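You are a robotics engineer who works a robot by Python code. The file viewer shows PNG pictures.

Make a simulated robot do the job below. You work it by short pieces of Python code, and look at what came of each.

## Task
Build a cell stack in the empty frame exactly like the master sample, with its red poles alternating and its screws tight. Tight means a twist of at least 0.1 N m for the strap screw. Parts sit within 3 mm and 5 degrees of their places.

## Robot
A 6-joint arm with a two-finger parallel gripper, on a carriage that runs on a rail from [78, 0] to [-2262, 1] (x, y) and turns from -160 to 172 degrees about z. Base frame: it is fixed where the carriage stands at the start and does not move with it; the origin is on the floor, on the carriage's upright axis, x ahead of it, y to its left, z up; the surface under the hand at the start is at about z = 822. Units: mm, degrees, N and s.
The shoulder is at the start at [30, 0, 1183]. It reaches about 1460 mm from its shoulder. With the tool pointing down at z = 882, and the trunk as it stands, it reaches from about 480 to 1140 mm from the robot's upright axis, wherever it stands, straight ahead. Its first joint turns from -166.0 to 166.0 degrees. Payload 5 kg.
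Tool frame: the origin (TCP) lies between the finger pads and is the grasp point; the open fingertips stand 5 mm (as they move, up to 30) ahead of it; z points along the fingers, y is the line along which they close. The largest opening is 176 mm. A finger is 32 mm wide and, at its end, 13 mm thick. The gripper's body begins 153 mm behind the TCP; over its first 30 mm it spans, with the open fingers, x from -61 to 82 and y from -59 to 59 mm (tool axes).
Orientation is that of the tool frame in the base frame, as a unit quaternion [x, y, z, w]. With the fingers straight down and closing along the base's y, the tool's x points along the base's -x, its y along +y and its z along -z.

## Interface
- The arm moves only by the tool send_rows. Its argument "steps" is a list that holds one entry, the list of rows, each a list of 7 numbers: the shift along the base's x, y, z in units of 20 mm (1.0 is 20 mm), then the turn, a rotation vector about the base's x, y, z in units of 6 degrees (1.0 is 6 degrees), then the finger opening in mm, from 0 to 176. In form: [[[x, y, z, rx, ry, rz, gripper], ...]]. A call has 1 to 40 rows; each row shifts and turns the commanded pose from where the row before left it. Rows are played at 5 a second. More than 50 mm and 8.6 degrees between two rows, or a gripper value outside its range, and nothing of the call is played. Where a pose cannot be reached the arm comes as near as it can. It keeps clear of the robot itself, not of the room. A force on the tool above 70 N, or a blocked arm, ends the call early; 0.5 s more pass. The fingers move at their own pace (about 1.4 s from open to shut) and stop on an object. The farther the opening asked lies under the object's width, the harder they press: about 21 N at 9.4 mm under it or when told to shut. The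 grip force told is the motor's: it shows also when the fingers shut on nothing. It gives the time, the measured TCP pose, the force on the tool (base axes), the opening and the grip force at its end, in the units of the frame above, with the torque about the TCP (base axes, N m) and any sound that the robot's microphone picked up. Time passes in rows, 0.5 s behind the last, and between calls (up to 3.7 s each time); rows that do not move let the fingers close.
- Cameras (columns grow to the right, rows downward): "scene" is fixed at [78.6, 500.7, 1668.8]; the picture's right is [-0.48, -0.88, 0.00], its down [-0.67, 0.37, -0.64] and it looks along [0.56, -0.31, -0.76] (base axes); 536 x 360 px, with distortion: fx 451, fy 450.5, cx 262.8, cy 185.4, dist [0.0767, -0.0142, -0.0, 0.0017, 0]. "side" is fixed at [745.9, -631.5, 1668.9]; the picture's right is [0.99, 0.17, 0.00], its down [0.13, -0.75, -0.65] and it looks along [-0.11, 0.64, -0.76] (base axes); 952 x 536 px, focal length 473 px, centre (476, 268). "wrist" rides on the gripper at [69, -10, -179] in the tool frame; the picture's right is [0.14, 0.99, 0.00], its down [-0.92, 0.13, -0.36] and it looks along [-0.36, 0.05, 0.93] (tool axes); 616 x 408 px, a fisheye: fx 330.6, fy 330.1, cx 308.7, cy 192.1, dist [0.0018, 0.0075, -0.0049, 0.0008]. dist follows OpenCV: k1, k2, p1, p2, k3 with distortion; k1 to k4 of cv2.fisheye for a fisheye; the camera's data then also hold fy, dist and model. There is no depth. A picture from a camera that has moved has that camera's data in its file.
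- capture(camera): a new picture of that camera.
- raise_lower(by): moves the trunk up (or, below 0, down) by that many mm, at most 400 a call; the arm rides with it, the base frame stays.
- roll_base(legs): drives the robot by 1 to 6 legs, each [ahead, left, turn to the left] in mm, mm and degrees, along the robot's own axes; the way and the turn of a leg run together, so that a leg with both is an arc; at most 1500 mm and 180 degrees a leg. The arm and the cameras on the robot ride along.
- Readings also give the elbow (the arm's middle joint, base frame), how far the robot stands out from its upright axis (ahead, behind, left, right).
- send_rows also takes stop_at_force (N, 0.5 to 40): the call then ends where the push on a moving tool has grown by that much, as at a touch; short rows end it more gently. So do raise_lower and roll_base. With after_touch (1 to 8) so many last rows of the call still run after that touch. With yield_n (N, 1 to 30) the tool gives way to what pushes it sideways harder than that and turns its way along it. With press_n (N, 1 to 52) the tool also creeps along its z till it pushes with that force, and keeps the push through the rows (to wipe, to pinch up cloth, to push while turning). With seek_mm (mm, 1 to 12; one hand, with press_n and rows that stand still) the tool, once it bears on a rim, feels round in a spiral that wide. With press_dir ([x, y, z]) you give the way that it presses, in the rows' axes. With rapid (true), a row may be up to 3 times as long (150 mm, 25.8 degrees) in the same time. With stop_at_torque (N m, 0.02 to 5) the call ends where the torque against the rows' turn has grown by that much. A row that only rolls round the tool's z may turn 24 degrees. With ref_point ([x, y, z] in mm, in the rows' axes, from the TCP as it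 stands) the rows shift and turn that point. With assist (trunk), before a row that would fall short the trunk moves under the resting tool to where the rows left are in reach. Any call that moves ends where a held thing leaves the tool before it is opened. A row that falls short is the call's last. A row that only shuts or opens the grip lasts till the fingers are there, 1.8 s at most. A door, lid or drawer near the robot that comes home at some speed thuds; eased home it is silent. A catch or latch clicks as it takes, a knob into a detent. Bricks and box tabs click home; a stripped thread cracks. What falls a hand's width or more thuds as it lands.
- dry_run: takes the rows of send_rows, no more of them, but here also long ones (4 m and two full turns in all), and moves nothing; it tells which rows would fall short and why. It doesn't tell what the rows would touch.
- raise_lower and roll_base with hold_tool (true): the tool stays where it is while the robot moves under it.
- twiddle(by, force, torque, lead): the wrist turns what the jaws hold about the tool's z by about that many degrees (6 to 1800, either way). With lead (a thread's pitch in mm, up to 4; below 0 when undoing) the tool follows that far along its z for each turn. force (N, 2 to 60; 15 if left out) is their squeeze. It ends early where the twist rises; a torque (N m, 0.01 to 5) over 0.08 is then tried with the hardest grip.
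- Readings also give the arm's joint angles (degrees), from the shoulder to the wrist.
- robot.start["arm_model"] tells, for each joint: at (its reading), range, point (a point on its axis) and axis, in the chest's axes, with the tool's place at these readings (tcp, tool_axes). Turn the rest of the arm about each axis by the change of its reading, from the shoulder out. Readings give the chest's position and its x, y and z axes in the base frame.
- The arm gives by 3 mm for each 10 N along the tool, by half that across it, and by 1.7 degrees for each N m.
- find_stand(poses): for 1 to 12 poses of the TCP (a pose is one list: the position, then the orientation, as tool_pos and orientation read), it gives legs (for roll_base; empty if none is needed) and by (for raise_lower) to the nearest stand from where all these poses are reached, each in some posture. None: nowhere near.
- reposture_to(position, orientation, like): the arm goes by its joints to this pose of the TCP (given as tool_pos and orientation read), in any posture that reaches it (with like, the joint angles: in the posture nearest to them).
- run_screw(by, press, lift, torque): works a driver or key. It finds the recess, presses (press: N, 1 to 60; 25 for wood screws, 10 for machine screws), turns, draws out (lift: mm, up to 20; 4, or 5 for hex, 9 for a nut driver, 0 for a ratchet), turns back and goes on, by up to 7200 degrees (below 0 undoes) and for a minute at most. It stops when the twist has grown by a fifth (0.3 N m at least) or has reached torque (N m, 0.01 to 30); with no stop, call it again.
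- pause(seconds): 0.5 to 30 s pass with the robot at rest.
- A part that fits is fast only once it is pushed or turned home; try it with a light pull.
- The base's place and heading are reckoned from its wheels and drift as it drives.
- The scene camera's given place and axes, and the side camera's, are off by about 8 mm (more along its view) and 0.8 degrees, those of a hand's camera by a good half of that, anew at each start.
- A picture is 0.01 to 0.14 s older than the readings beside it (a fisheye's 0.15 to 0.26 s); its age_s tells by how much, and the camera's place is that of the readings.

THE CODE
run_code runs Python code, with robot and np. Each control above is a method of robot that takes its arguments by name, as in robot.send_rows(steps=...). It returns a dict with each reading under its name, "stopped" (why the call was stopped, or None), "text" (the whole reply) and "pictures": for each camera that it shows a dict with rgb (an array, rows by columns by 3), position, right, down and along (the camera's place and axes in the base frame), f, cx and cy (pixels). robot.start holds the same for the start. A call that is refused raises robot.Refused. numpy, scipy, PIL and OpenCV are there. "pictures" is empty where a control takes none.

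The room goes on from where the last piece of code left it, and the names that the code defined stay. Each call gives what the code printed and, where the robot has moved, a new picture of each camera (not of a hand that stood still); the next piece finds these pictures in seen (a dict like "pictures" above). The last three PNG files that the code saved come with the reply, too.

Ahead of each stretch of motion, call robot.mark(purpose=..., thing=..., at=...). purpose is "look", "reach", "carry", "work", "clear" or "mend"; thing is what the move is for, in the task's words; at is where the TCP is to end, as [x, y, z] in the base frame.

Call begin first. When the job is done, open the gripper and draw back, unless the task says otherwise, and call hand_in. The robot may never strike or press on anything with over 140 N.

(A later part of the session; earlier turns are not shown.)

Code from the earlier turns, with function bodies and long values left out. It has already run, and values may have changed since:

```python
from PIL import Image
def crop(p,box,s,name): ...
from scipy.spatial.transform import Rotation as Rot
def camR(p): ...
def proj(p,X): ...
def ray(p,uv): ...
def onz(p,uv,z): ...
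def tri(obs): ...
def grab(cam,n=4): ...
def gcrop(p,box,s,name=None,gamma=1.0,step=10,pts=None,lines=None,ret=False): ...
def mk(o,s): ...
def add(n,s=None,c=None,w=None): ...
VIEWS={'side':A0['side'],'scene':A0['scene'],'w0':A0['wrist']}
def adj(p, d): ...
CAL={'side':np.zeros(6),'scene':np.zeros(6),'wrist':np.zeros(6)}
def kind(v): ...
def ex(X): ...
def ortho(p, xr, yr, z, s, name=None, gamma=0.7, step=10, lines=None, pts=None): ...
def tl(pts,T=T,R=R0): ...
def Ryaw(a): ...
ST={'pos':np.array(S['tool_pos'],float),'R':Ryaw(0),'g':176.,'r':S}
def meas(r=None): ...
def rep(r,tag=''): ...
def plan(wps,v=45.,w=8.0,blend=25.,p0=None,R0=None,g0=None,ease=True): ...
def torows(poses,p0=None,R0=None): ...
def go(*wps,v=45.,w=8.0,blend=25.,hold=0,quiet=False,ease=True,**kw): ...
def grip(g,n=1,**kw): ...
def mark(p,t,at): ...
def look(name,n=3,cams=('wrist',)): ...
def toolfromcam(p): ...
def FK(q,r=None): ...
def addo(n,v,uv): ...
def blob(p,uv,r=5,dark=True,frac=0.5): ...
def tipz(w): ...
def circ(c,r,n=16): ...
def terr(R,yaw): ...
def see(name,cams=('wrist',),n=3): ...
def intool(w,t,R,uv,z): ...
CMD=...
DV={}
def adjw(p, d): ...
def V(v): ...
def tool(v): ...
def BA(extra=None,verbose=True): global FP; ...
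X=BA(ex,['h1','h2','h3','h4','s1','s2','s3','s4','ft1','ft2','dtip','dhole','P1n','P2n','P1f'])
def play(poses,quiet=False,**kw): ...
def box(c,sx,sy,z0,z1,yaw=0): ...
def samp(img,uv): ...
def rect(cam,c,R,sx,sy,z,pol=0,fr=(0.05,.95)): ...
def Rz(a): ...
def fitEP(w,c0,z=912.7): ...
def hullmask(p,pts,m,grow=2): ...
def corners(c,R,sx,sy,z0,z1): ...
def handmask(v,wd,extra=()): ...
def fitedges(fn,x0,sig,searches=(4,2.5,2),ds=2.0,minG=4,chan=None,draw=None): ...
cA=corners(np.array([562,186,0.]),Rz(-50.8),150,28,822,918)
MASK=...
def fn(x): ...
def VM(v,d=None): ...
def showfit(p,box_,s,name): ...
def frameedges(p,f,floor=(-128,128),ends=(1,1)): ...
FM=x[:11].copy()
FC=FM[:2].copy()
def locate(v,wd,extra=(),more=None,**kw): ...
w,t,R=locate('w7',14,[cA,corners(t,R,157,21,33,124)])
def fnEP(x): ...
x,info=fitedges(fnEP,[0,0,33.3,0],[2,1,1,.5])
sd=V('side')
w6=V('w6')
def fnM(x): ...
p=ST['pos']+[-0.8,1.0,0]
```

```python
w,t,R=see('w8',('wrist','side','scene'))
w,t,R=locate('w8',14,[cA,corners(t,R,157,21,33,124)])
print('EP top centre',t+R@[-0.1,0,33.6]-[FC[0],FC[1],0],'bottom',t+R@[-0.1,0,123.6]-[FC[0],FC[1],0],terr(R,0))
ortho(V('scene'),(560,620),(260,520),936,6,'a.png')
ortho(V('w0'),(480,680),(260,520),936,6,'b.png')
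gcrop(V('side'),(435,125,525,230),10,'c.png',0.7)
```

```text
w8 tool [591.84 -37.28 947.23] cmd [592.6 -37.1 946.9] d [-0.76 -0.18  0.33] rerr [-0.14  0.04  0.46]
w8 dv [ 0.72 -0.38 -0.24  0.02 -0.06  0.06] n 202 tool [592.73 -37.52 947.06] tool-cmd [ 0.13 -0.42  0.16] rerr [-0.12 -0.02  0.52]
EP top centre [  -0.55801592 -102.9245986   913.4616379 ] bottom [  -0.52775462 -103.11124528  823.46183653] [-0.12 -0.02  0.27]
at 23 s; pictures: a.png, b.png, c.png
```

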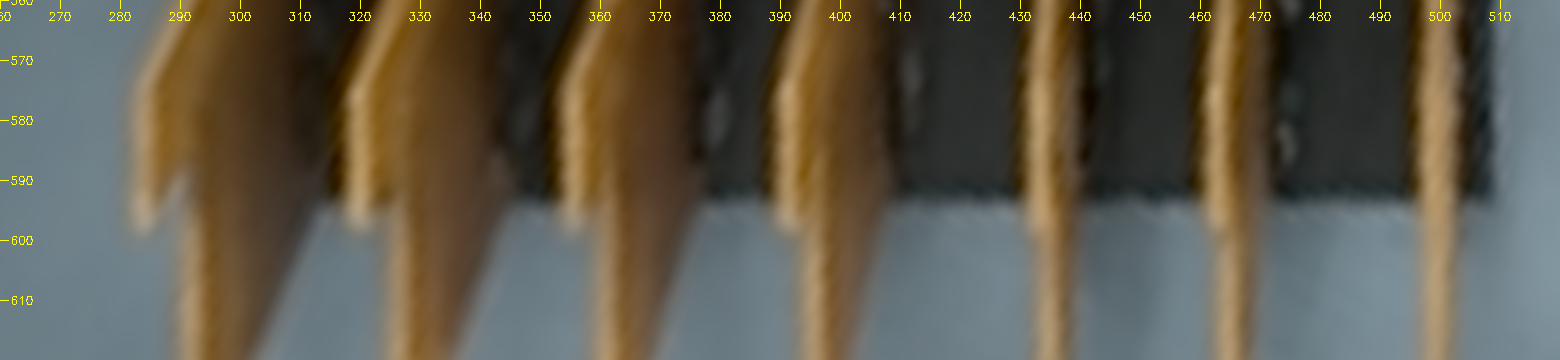

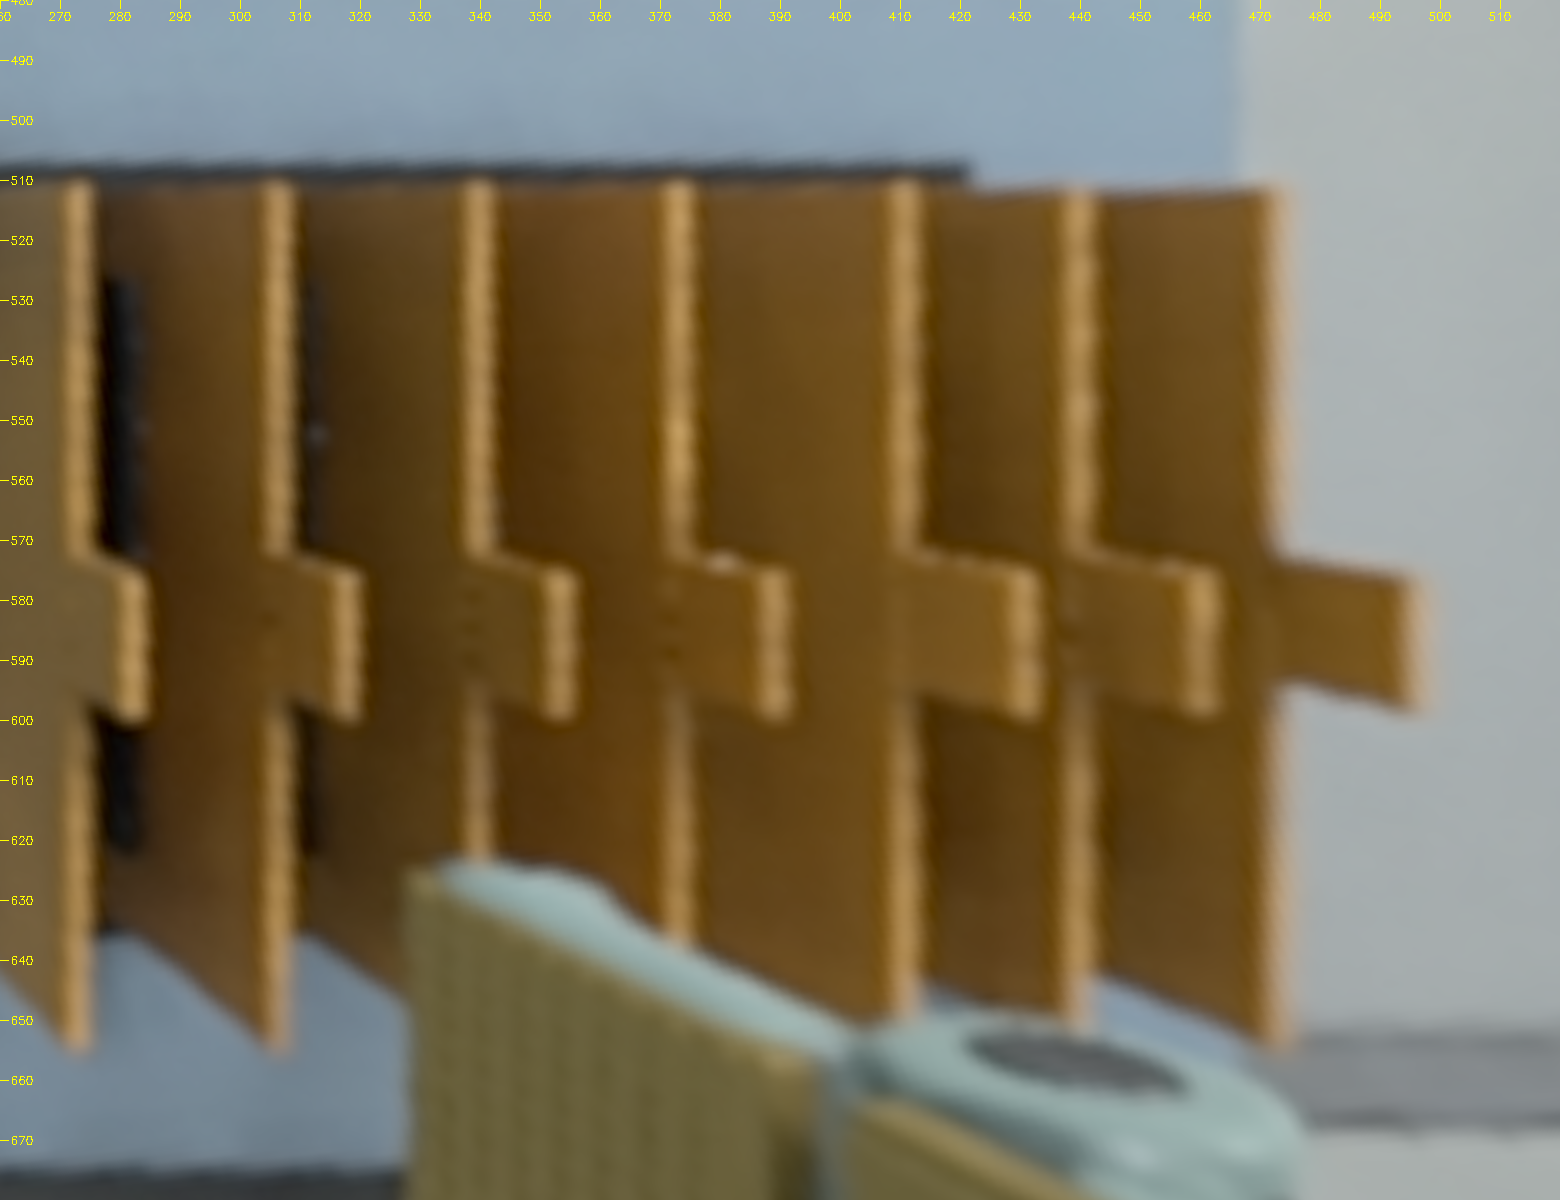

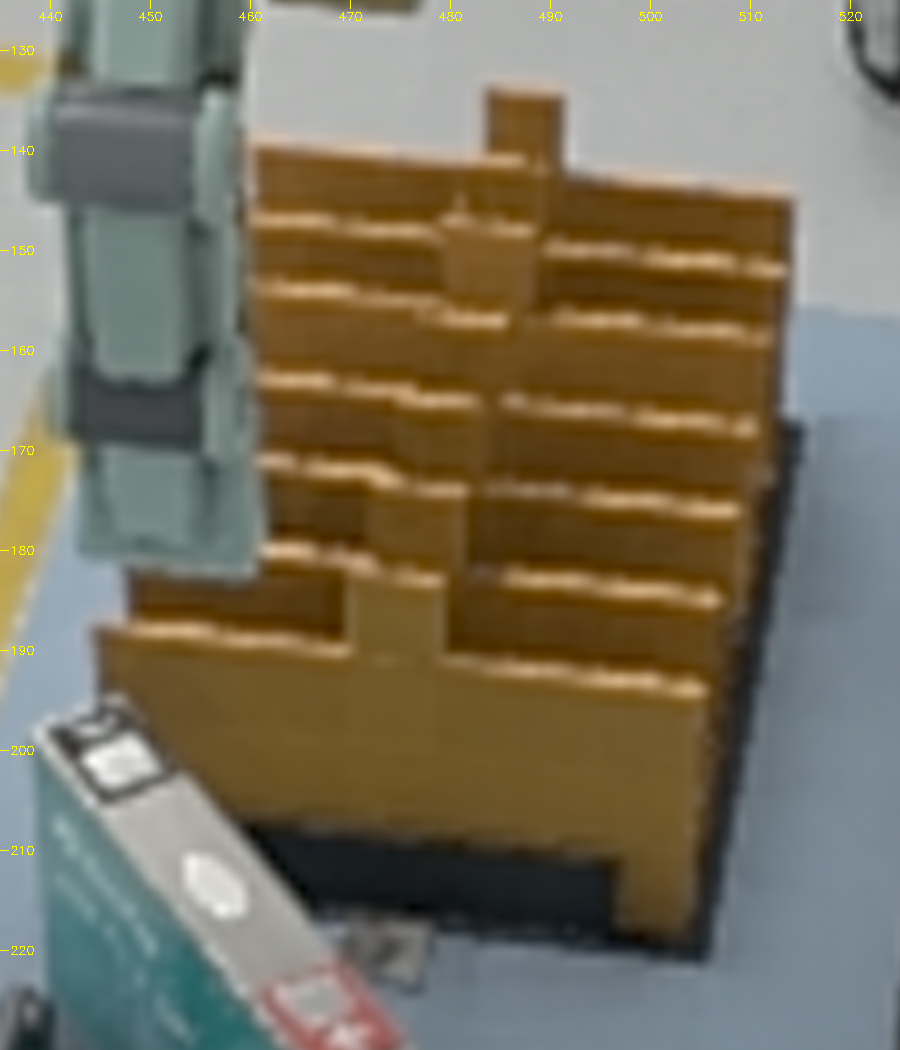

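```python
SPX=587.5; SPY=[286.3+36*k for k in range(7)]
p=ST['pos']+[0.3,-0.7,-0.5]
play([(p,ST['R'],0),(p,ST['R'],0)],quiet=True)
mark('clear','end plate',p+[0,0,35])
grip(24,1)
mark('reach','spacer',[SPX,SPY[0],954])
Y0=Ryaw(-0.25)
go((p+[0,0,42],None,24),([SPX,SPY[0],985],Y0,16),([SPX,SPY[0]+.5,954],None,16,15),v=48,blend=20,hold=3)
w,t,R=see('w9'); CMD['w9']=ST['pos'].copy()
gcrop(w,(230,10,400,320),4.5,'a.png',0.7,lines=box((SPX,284),156,3,822,909.5)[:1]+box((SPX,283.3),24,3,912.7,933)[:1])
ortho(w,(495,680),(255,335),909.5,6,'b.png');
```

```text
t 23.8 pos [594.2 -38.5 946.6] err [ 1.3 -0.7  0.2] rerr [-0.11  0.    0.48] F [0.1, -0.8, -0.6] T [-0.03, -0.02, -0.01] w 23.7 gf 0.1 stop None {}
 t 26.7 pos [587.4 283.8 953.1] err [-0.1 -3.  -0.9] rerr [-0.11  0.    0.48] F [0.8, 0.3, -0.1] T [-0.01, -0.03, 0.02] w 15.6 gf 0.0 stop None {}
w9 tool [588.69 285.53 954.81] cmd [587.5 286.8 954. ] d [ 1.19 -1.27  0.81] rerr [-0.12  0.05  0.51]
at 27 s; pictures: scene, wrist, side, a.png, b.png
```

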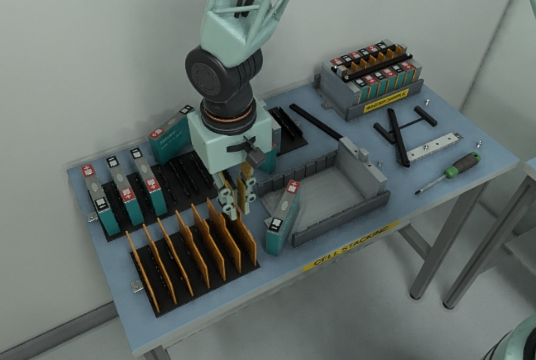

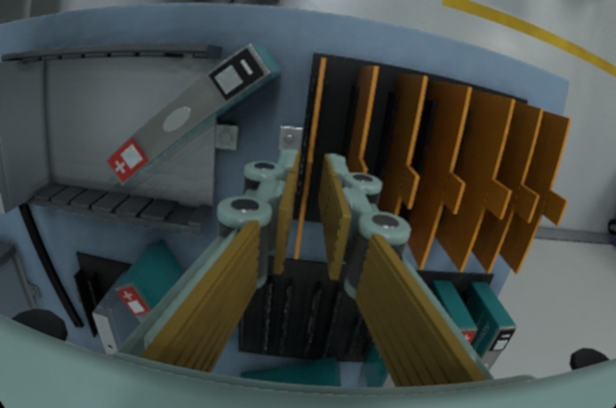

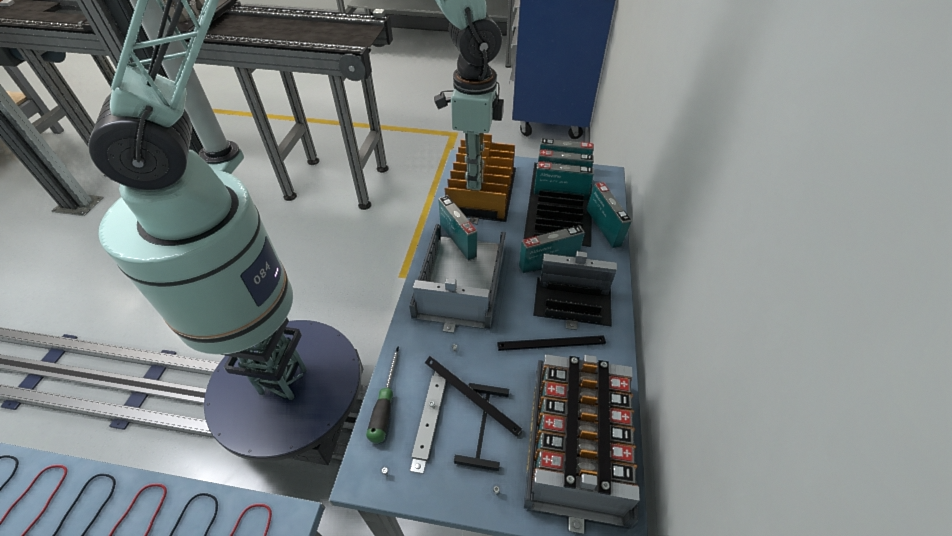

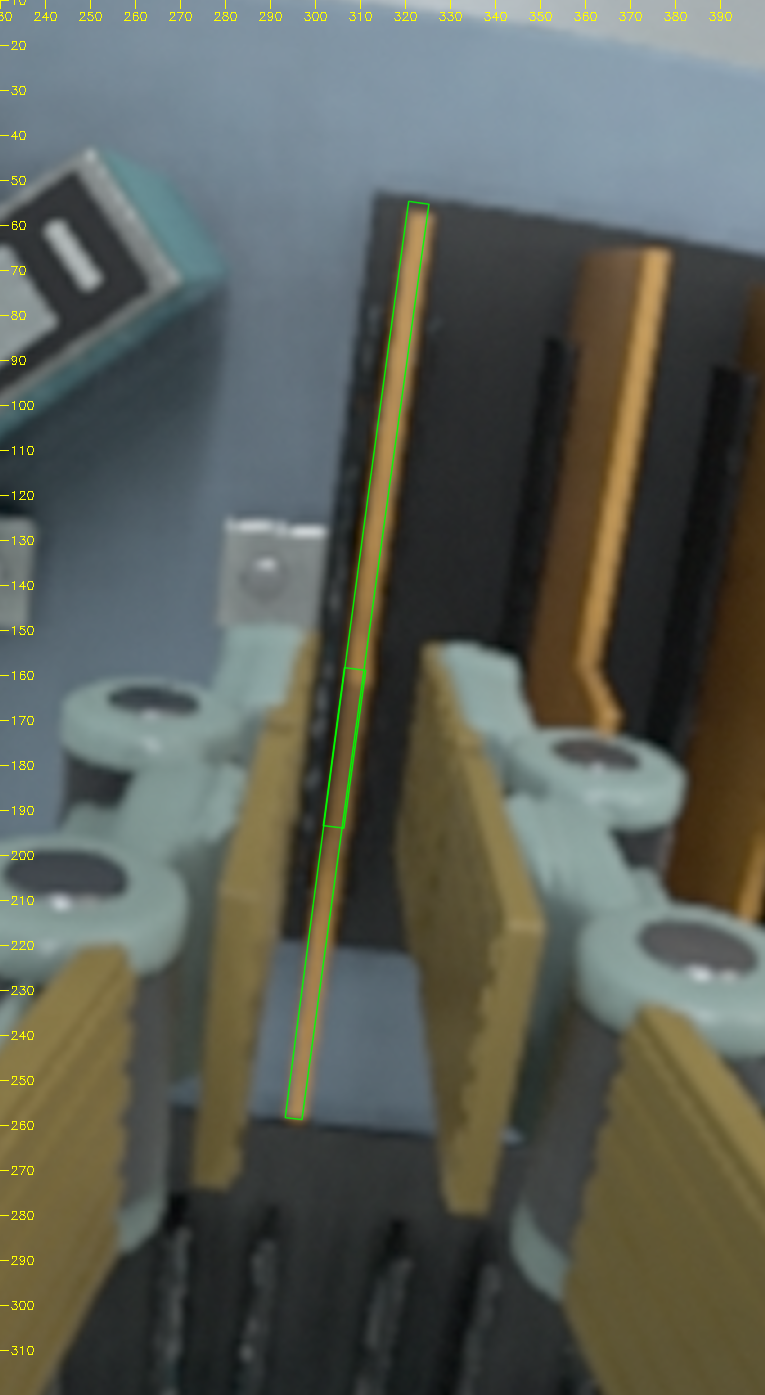

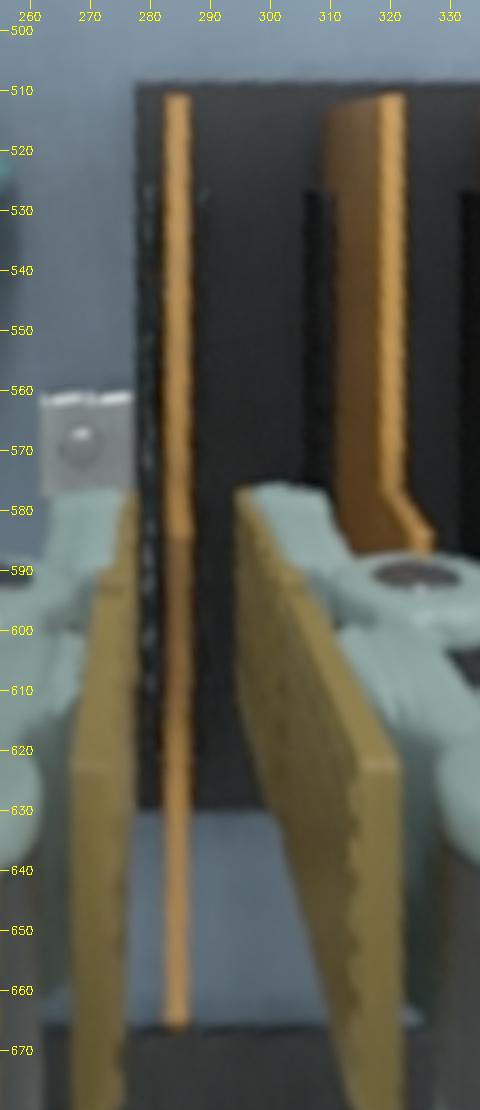

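```python
grip(0,2)
mark('carry','spacer',[FC[0],FC[1]-91.5,968])
p=ST['pos']; ys=FC[1]-91.4
go((p+[0,0,35],None,None,15),([p[0],p[1]-5,1068],),([FC[0],ys+20,1068],Ryaw(-0.5)),([FC[0],ys+8,1045],),([FC[0],ys+3.5,1005],None,None,15),v=45,blend=20,hold=3)
w,t,R=see('w10',('wrist','side')); CMD['w10']=ST['pos'].copy()
cE1=corners(np.array([FC[0],FC[1]-103.2,0]),np.eye(3),157,21,823,914)
w,t,R=locate('w10',3,[cA,cE1,corners(t,R,157,4,43,131)])
gcrop(w,(230,10,420,320),4.5,'a.png',0.7)
```

```text
t 27.7 pos [586.9 284.1 953. ] err [-0.6 -2.7 -1. ] rerr [-0.11  0.    0.48] F [-0.4, -0.2, 0.2] T [0.01, -0.03, -0.01] w 2.8 gf 15.3 stop None {}
 t 31.4 pos [ 592.6  -22.7 1004.2] err [-0.8 -0.1 -0.8] rerr [-0.11  0.23  0.16] F [-0.4, 0.4, -0.9] T [0.01, 0.02, 0.01] w 2.8 gf 15.2 stop None {}
w10 tool [ 593.2   -23.68 1004.61] cmd [ 593.4   -22.56 1005.  ] d [-0.2  -1.11 -0.39] rerr [-0.29  0.2   0.36]
w10 dv [ 0.38  0.7   1.17  0.04 -0.03 -0.02] n 197 tool [ 593.67  -22.86 1005.82] tool-cmd [ 0.27 -0.29  0.82] rerr [-0.24  0.17  0.34]
at 31 s; pictures: scene, wrist, side, a.png
```

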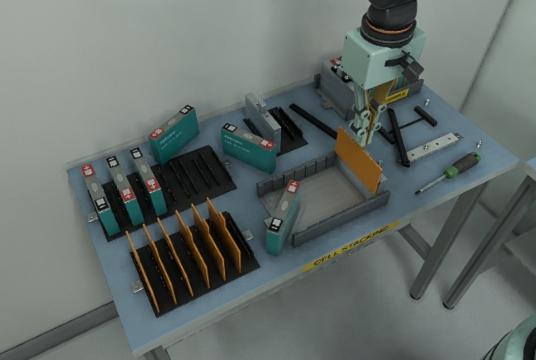

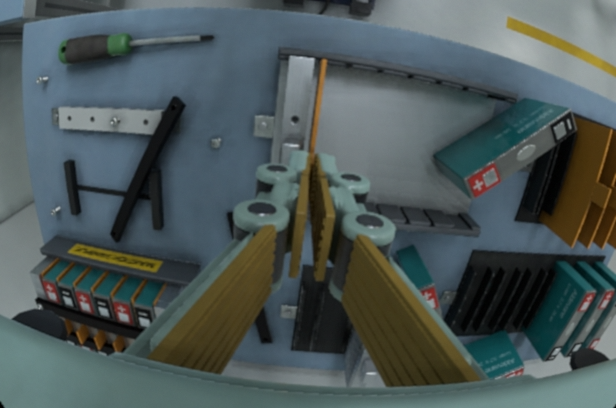

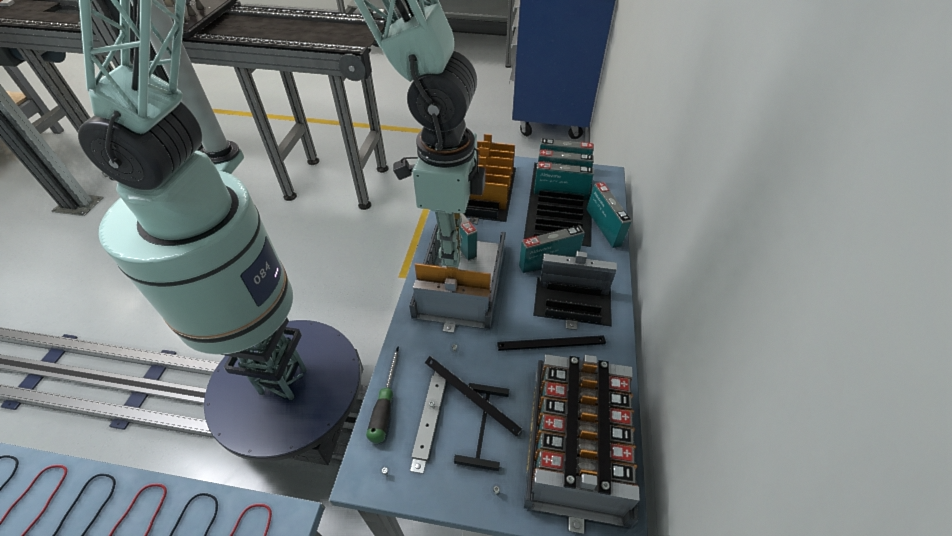

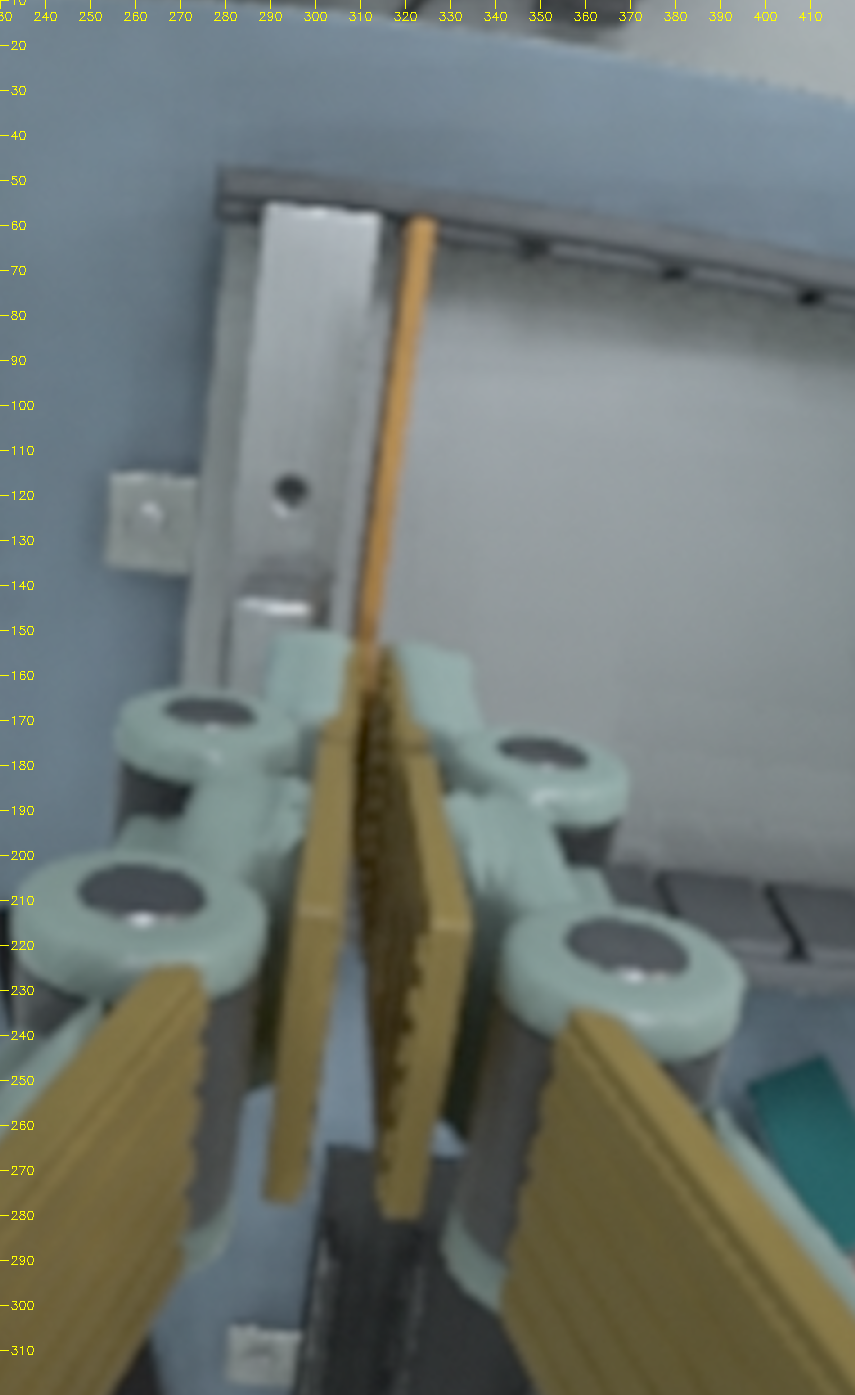

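```python
def tbox(t,R,sx,sy,z0,z1,c=(0,0)):
    k=np.array([[-1,-1],[1,-1],[1,1],[-1,1],[-1,-1]])*[sx/2,sy/2]+c
    lo=np.c_[k,np.full(5,z1)]@R.T+t; hi=np.c_[k,np.full(5,z0)]@R.T+t
    return [hi,lo]+[np.array([lo[i],hi[i]]) for i in range(4)]
L=tbox(t,R,155.5,3,45.3,131.5,(0.3,0))
a=gcrop(w,(280,40,345,165),9,None,0.6,ret=True); b=gcrop(w,(280,40,345,165),9,None,0.6,lines=L+box((FC[0],FC[1]-103.2),156,20,823,913.5)[:1],ret=True)
Image.fromarray(np.hstack([a,b])).save('a.png')
print('EP hole',onz(w,blob(w,(294.6,118.8),6),913.5)-[FC[0],FC[1],0])
sc=adj(grab('scene',3)[0],CAL['scene']); gcrop(sc,(325,110,395,205),11,'b.png',0.7,lines=L[:2])
print('bottom',t+R@[0.3,0,131.5]-[FC[0],FC[1],0])
```

```text
EP hole [ -26.09168328 -103.91498552  913.5       ]
bottom [ -0.42840172 -88.75441259 874.32373411]
at 31 s; pictures: a.png, b.png
```

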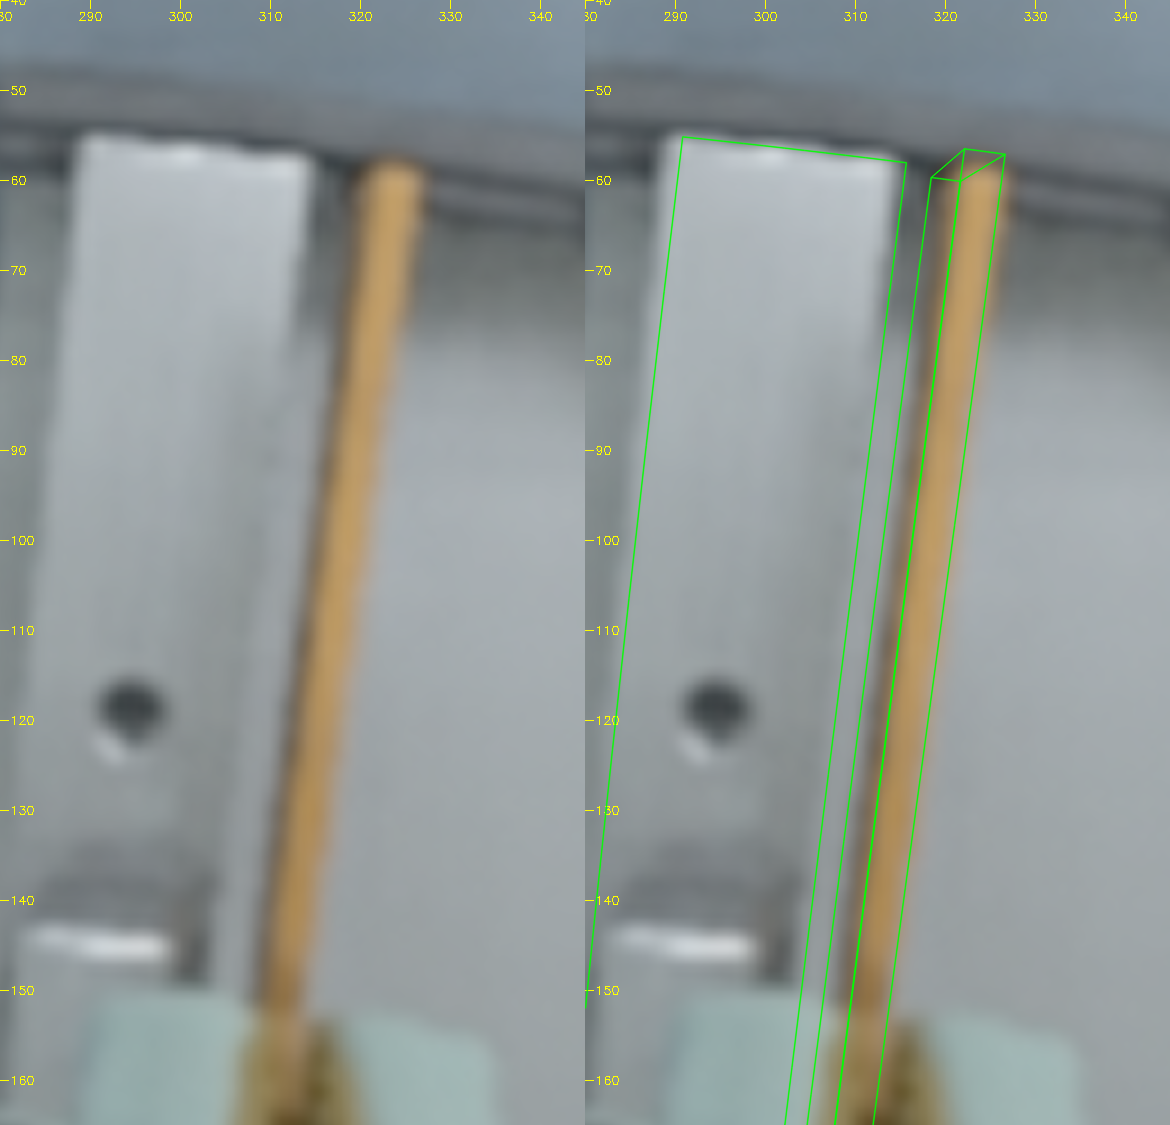

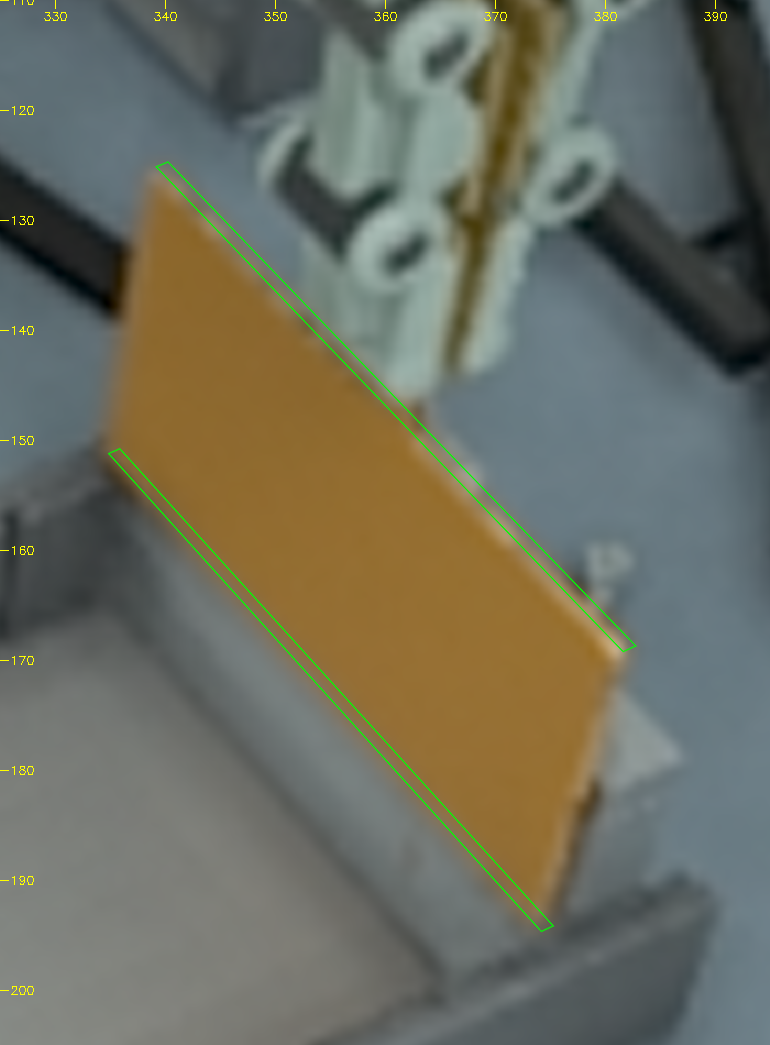

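```python
p=ST['pos']+[0,-3.5,0]
r=go((p+[0,0,-2.5],None,None,2.5),([p[0],p[1],969],None,None,4),blend=1,ease=False,hold=1,stop_at_force=3)
```

```text
t 34.1 pos [592.9 -26.6 968.3] err [-0.5 -0.5 -0.7] rerr [-0.11  0.23  0.16] F [-0.3, 0.1, -0.8] T [-0.01, -0.02, 0.02] w 2.8 gf 15.1 stop None {}
at 34 s; pictures: scene, wrist, side
```

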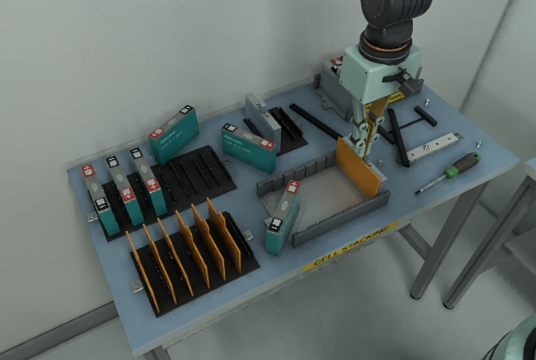

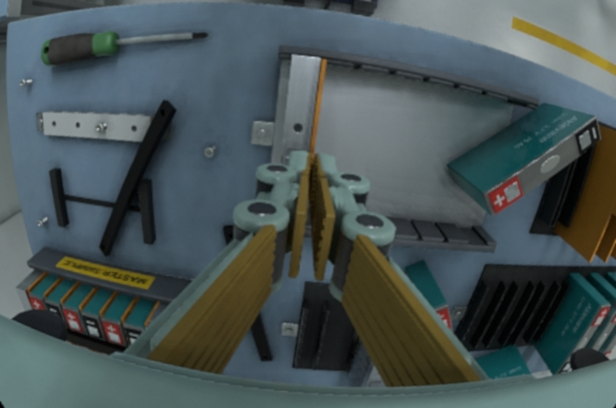

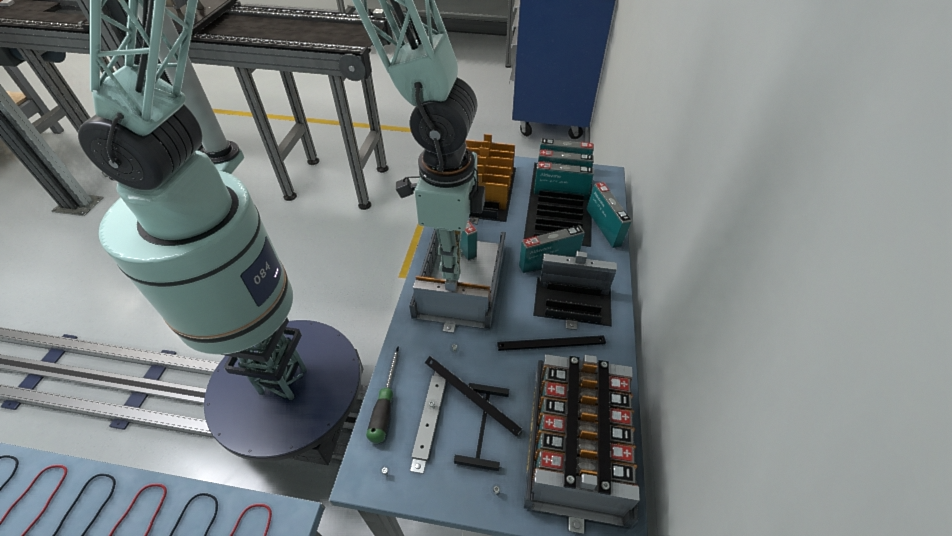

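```python
def tipz(w): return 29.7-99*(1-np.sqrt(1-((w-45)/198)**2))
for n in ['Ao','Ar','Ak','Bo','Br','Bk','Co','Cr','Ck','Do','Dr','Dk','Eo','Er','Ek','Fo','Fr','Fk']: print(n,X[n].round(1),end='; ')
def cellpose(n):
    c=(X[n+'r']+X[n+'k']+X[n+'o'])/3; d=X[n+'r']-X[n+'k']; return c[:2],np.degrees(np.arctan2(d[1],d[0])),X[n+'o'][2]
print()
for n in 'ABCDEF': print(n,cellpose(n))
cB,aB,zB=cellpose('B'); yawB=(aB+90+180)%360-180   # tool -y along red
RB=Ryaw(yawB); gB=np.r_[cB,904]+RB@[5.5,0,0]; print(yawB,gB)
p=ST['pos']+[0,0,-2]
play([(p,ST['R'],0),(p,ST['R'],0)],quiet=True)
mark('clear','spacer',p+[0,0,25])
grip(10,2)
mark('reach','cell',gB)
go((p+[3,4,24],None,40),([gB[0]-20,gB[1]-20,975],Ryaw(yawB+3),164),([gB[0],gB[1],950],RB,164),(gB,None,164,15),v=40,blend=25,hold=3)
w,t,R=see('w11',('wrist','side','scene')); CMD['w11']=ST['pos'].copy()
gcrop(w,(120,100,500,300),4,'a.png',0.7,lines=box(cB,148,26.5,820,zB,aB))
gcrop(V('side11'),(400,255,510,335),10,'b.png',0.7)
```

```text
Ao [562.  186.6 913.4]; Ar [592.2 149.8 916.1]; Ak [532.8 223.3 914.2]; Bo [790.7 155.2 909.2]; Br [749.6 131.7 911.3]; Bk [832.5 177.9 911.1]; Co [927.  299.2 909.4]; Cr [907.5 340.7 911.6]; Ck [948.1 255.7 911.5]; Do [806.5 411.4 912.6]; Dr [759.7 412.  914.1]; Dk [854.9 412.  914.1]; Eo [806.5 467.6 912.6]; Er [759.4 467.5 914.1]; Ek [854.9 468.2 914.2]; Fo [807.9 522.7 912.6]; Fr [854.8 523.2 914.1]; Fk [758.6 521.8 914. ]; 
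A (array([562.34364877, 186.54510571]), np.float64(-51.022723998707434), np.float64(913.3723418559156))
B (array([790.95809361, 154.96274034]), np.float64(-150.87751677794583), np.float64(909.2459708805713))
C (array([927.55731388, 298.52831606]), np.float64(115.53342358148403), np.float64(909.3991650903077))
D (array([807.02242286, 411.78983929]), np.float64(179.99139973112543), np.float64(912.6035936079338))
E (array([806.95966972, 467.77695225]), np.float64(-179.60451773708738), np.float64(912.6023853751287))
F (array([807.0981317 , 522.53433403]), np.float64(0.8337955951660131), np.float64(912.6289010620835))
-60.87751677794583 [788.28136342 159.76743757 904.        ]
 t 35.7 pos [593.  -27.1 967.3] err [-0.4 -1.   0.3] rerr [-0.11  0.23  0.27] F [0.6, 0.2, 0.4] T [-0.02, 0.0, 0.06] w 9.3 gf 0.0 stop None {}
 t 39.0 pos [788.  159.5 902.4] err [-0.3 -0.3 -1.6] rerr [0.16 0.04 0.31] F [0.0, 0.9, 0.8] T [0.02, -0.04, -0.04] w 164.2 gf 0.1 stop None {}
w11 tool [788.64 159.71 902.67] cmd [788.28 159.77 904.  ] d [ 0.36 -0.06 -1.33] rerr [0.18 0.07 0.28]
at 39 s; pictures: scene, wrist, side, a.png, b.png
```

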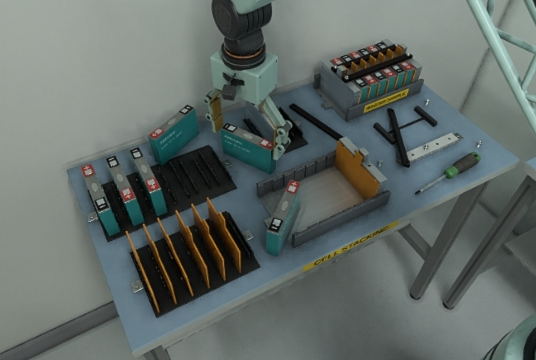

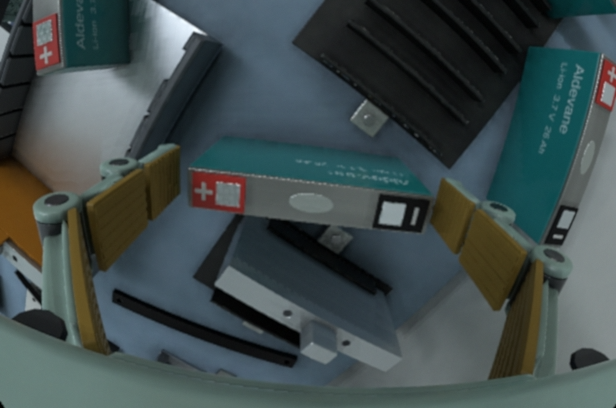

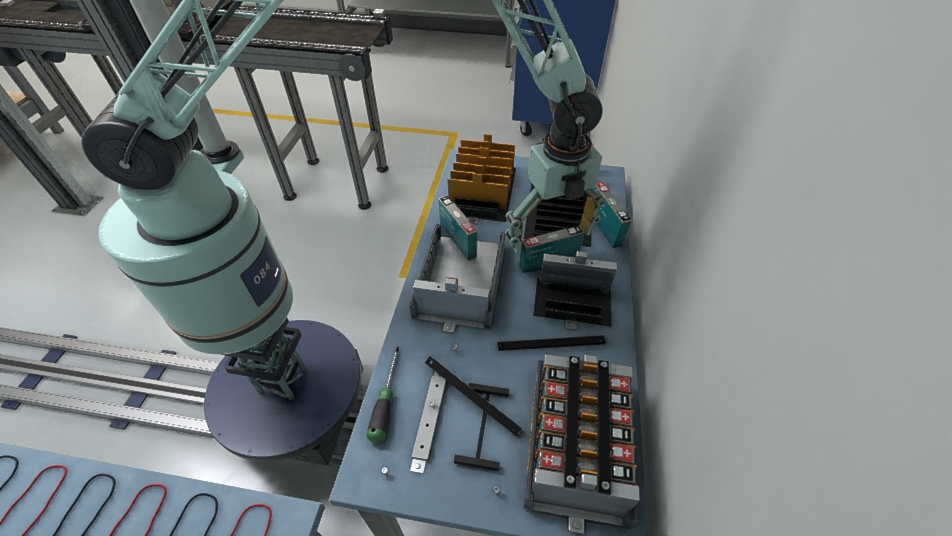

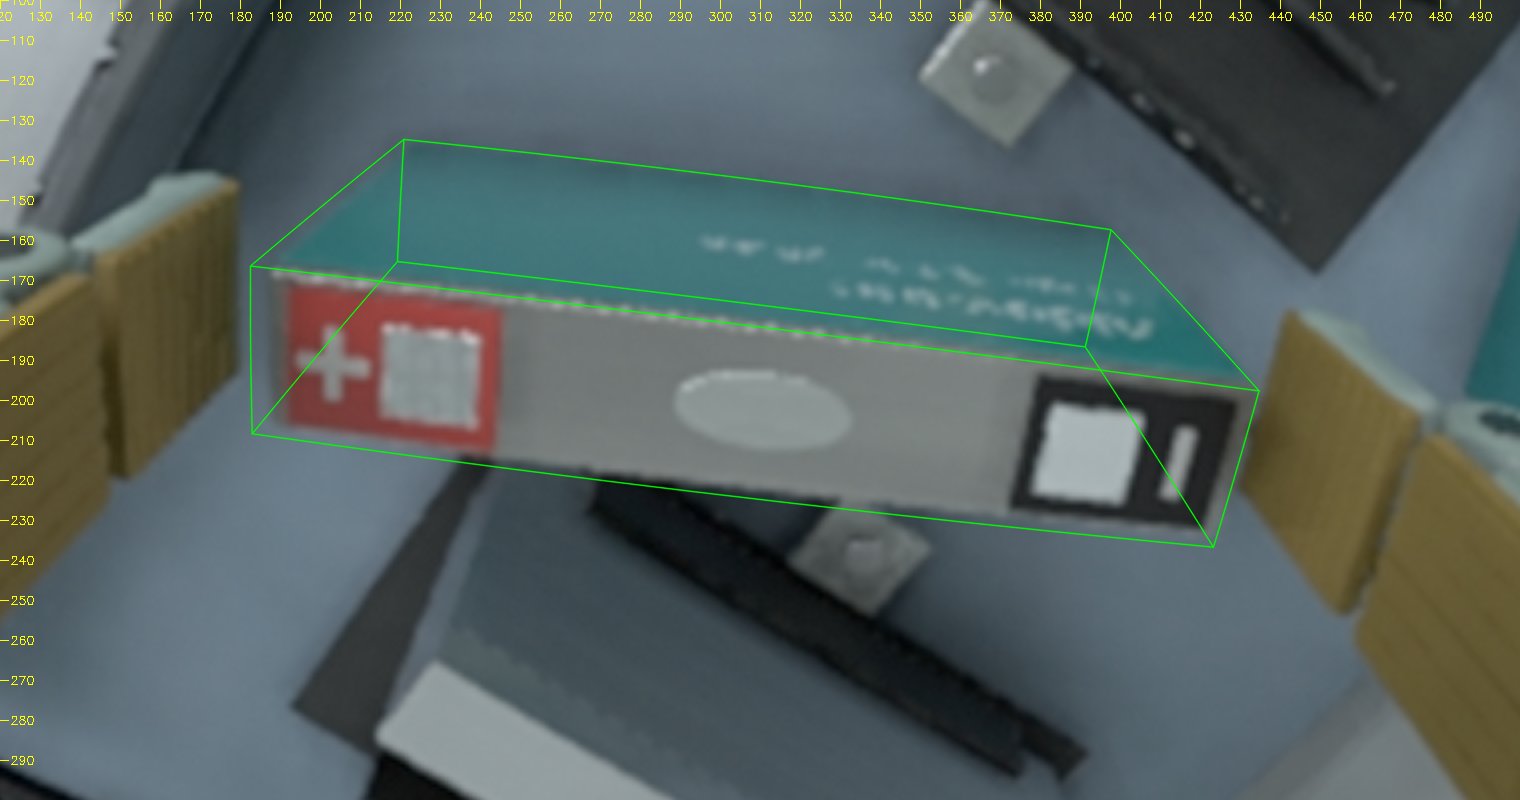

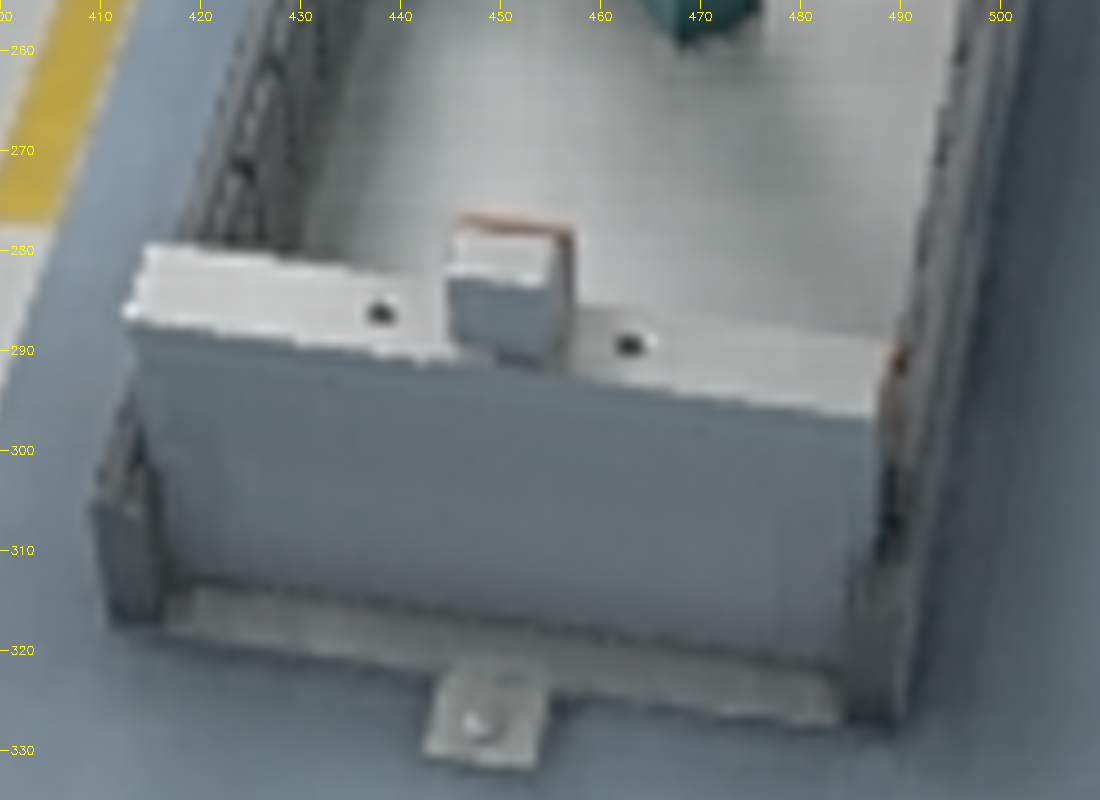

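```python
def cellE(cam,c,Q,D,red=-1):
    # cell frame: y long axis, x thickness (+x faces the camera), z down from the can's top
    Lc,Tc,Hc,a0,a1,pw=D; P_=lambda x,y,z:c+Q@np.array([x,y,z]); E=[]
    def ed(A,B,bright,ch=None):
        sg=np.cross(B-A,Q@np.array(bright,float))@(A-cam['position']); E.append((cam,A,B,-1 if sg>0 else 1,ch))
    TE=(-1,.6,.4); RD=(1,-.5,-.5)
    for s in (-1,1):
        isred=(s==red); ch=RD if isred else None; k=-1 if isred else 1
        ed(P_(-pw+1,s*a0,-.3),P_(pw-1,s*a0,-.3),[0,-s*k,0],ch); ed(P_(-pw+1,s*a1,-.3),P_(pw-1,s*a1,-.3),[0,s*k,0],ch)
        for e in (-1,1): ed(P_(e*pw,s*(a0+1),-.3),P_(e*pw,s*(a1-1),-.3),[e*k,0,0],ch)
        ed(P_(Tc/2,s*Lc/2,5),P_(Tc/2,s*Lc/2,Hc-5),[0,-s,0],TE)
    for a,b in ((-68,-23),(-23,23),(23,68)):
        ed(P_(Tc/2,a,Hc),P_(Tc/2,b,Hc),[0,0,-1],TE); ed(P_(Tc/2,a,1),P_(Tc/2,b,1),[0,0,1],TE)
    return E
def Rx(v): return Rot.from_rotvec(np.radians(v)).as_matrix()
CD=np.array([146,26,88,39,70.5,11])
x,info=fitedges(lambda x:cellE(w,t+R@x[:3],R@Rx(x[3:6]),x[6:]),np.r_[-5.5,0,-6,0,0,0,CD],[2,2,1,.2,.2,1,2,1,2,2,2,1],searches=(4,3,2))
print(x.round(2),info); showfit(w,(160,110,460,260),5,'a.png')
grip(130,2)
w,t,R=see('w12')
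x,info=fitedges(lambda x:cellE(w,t+R@x[:3],R@Rx(x[3:6]),x[6:]),x,[2,2,1,.2,.2,1,2,1,2,2,2,1],searches=(4,3,2))
print(x.round(2),info); showfit(w,(160,110,460,260),5,'b.png')
```

```text
[ -5.19   1.31  -5.5    0.32  -0.17   0.2  144.51  27.01  85.73  38.23  70.15  11.1 ] [(16, -0.0), (16, 0.07), (24, -0.19), (25, 0.11), (20, -0.09), (15, 0.0), (15, 0.1), (23, -0.15), (23, 0.12), (23, -0.12), (27, 0.01), (38, 0.0), (28, 0.06), (40, -0.03), (26, -0.03), (36, 0.03)]
 t 40.0 pos [787.9 159.6 902.8] err [-0.4 -0.2 -1.2] rerr [ 0.2  -0.12  0.21] F [-1.2, 0.5, 0.6] T [0.49, -0.86, 0.07] w 147.9 gf 20.8 stop None {}
w12 tool [788.5  159.73 903.17] cmd [788.28 159.77 904.  ] d [ 0.22 -0.04 -0.83] rerr [0.23 0.01 0.37]
[ -4.98   0.03  -5.35   0.47  -0.15   0.18 144.21  26.94  85.55  38.14  70.11  11.05] [(16, 0.02), (15, -0.02), (24, -0.16), (25, 0.14), (20, 0.01), (15, 0.04), (15, -0.03), (23, -0.18), (23, 0.15), (23, 0.02), (27, -0.1), (38, 0.01), (28, 0.05), (40, 0.01), (26, 0.03), (36, -0.02)]
at 40 s; pictures: scene, wrist, side, a.png, b.png
```

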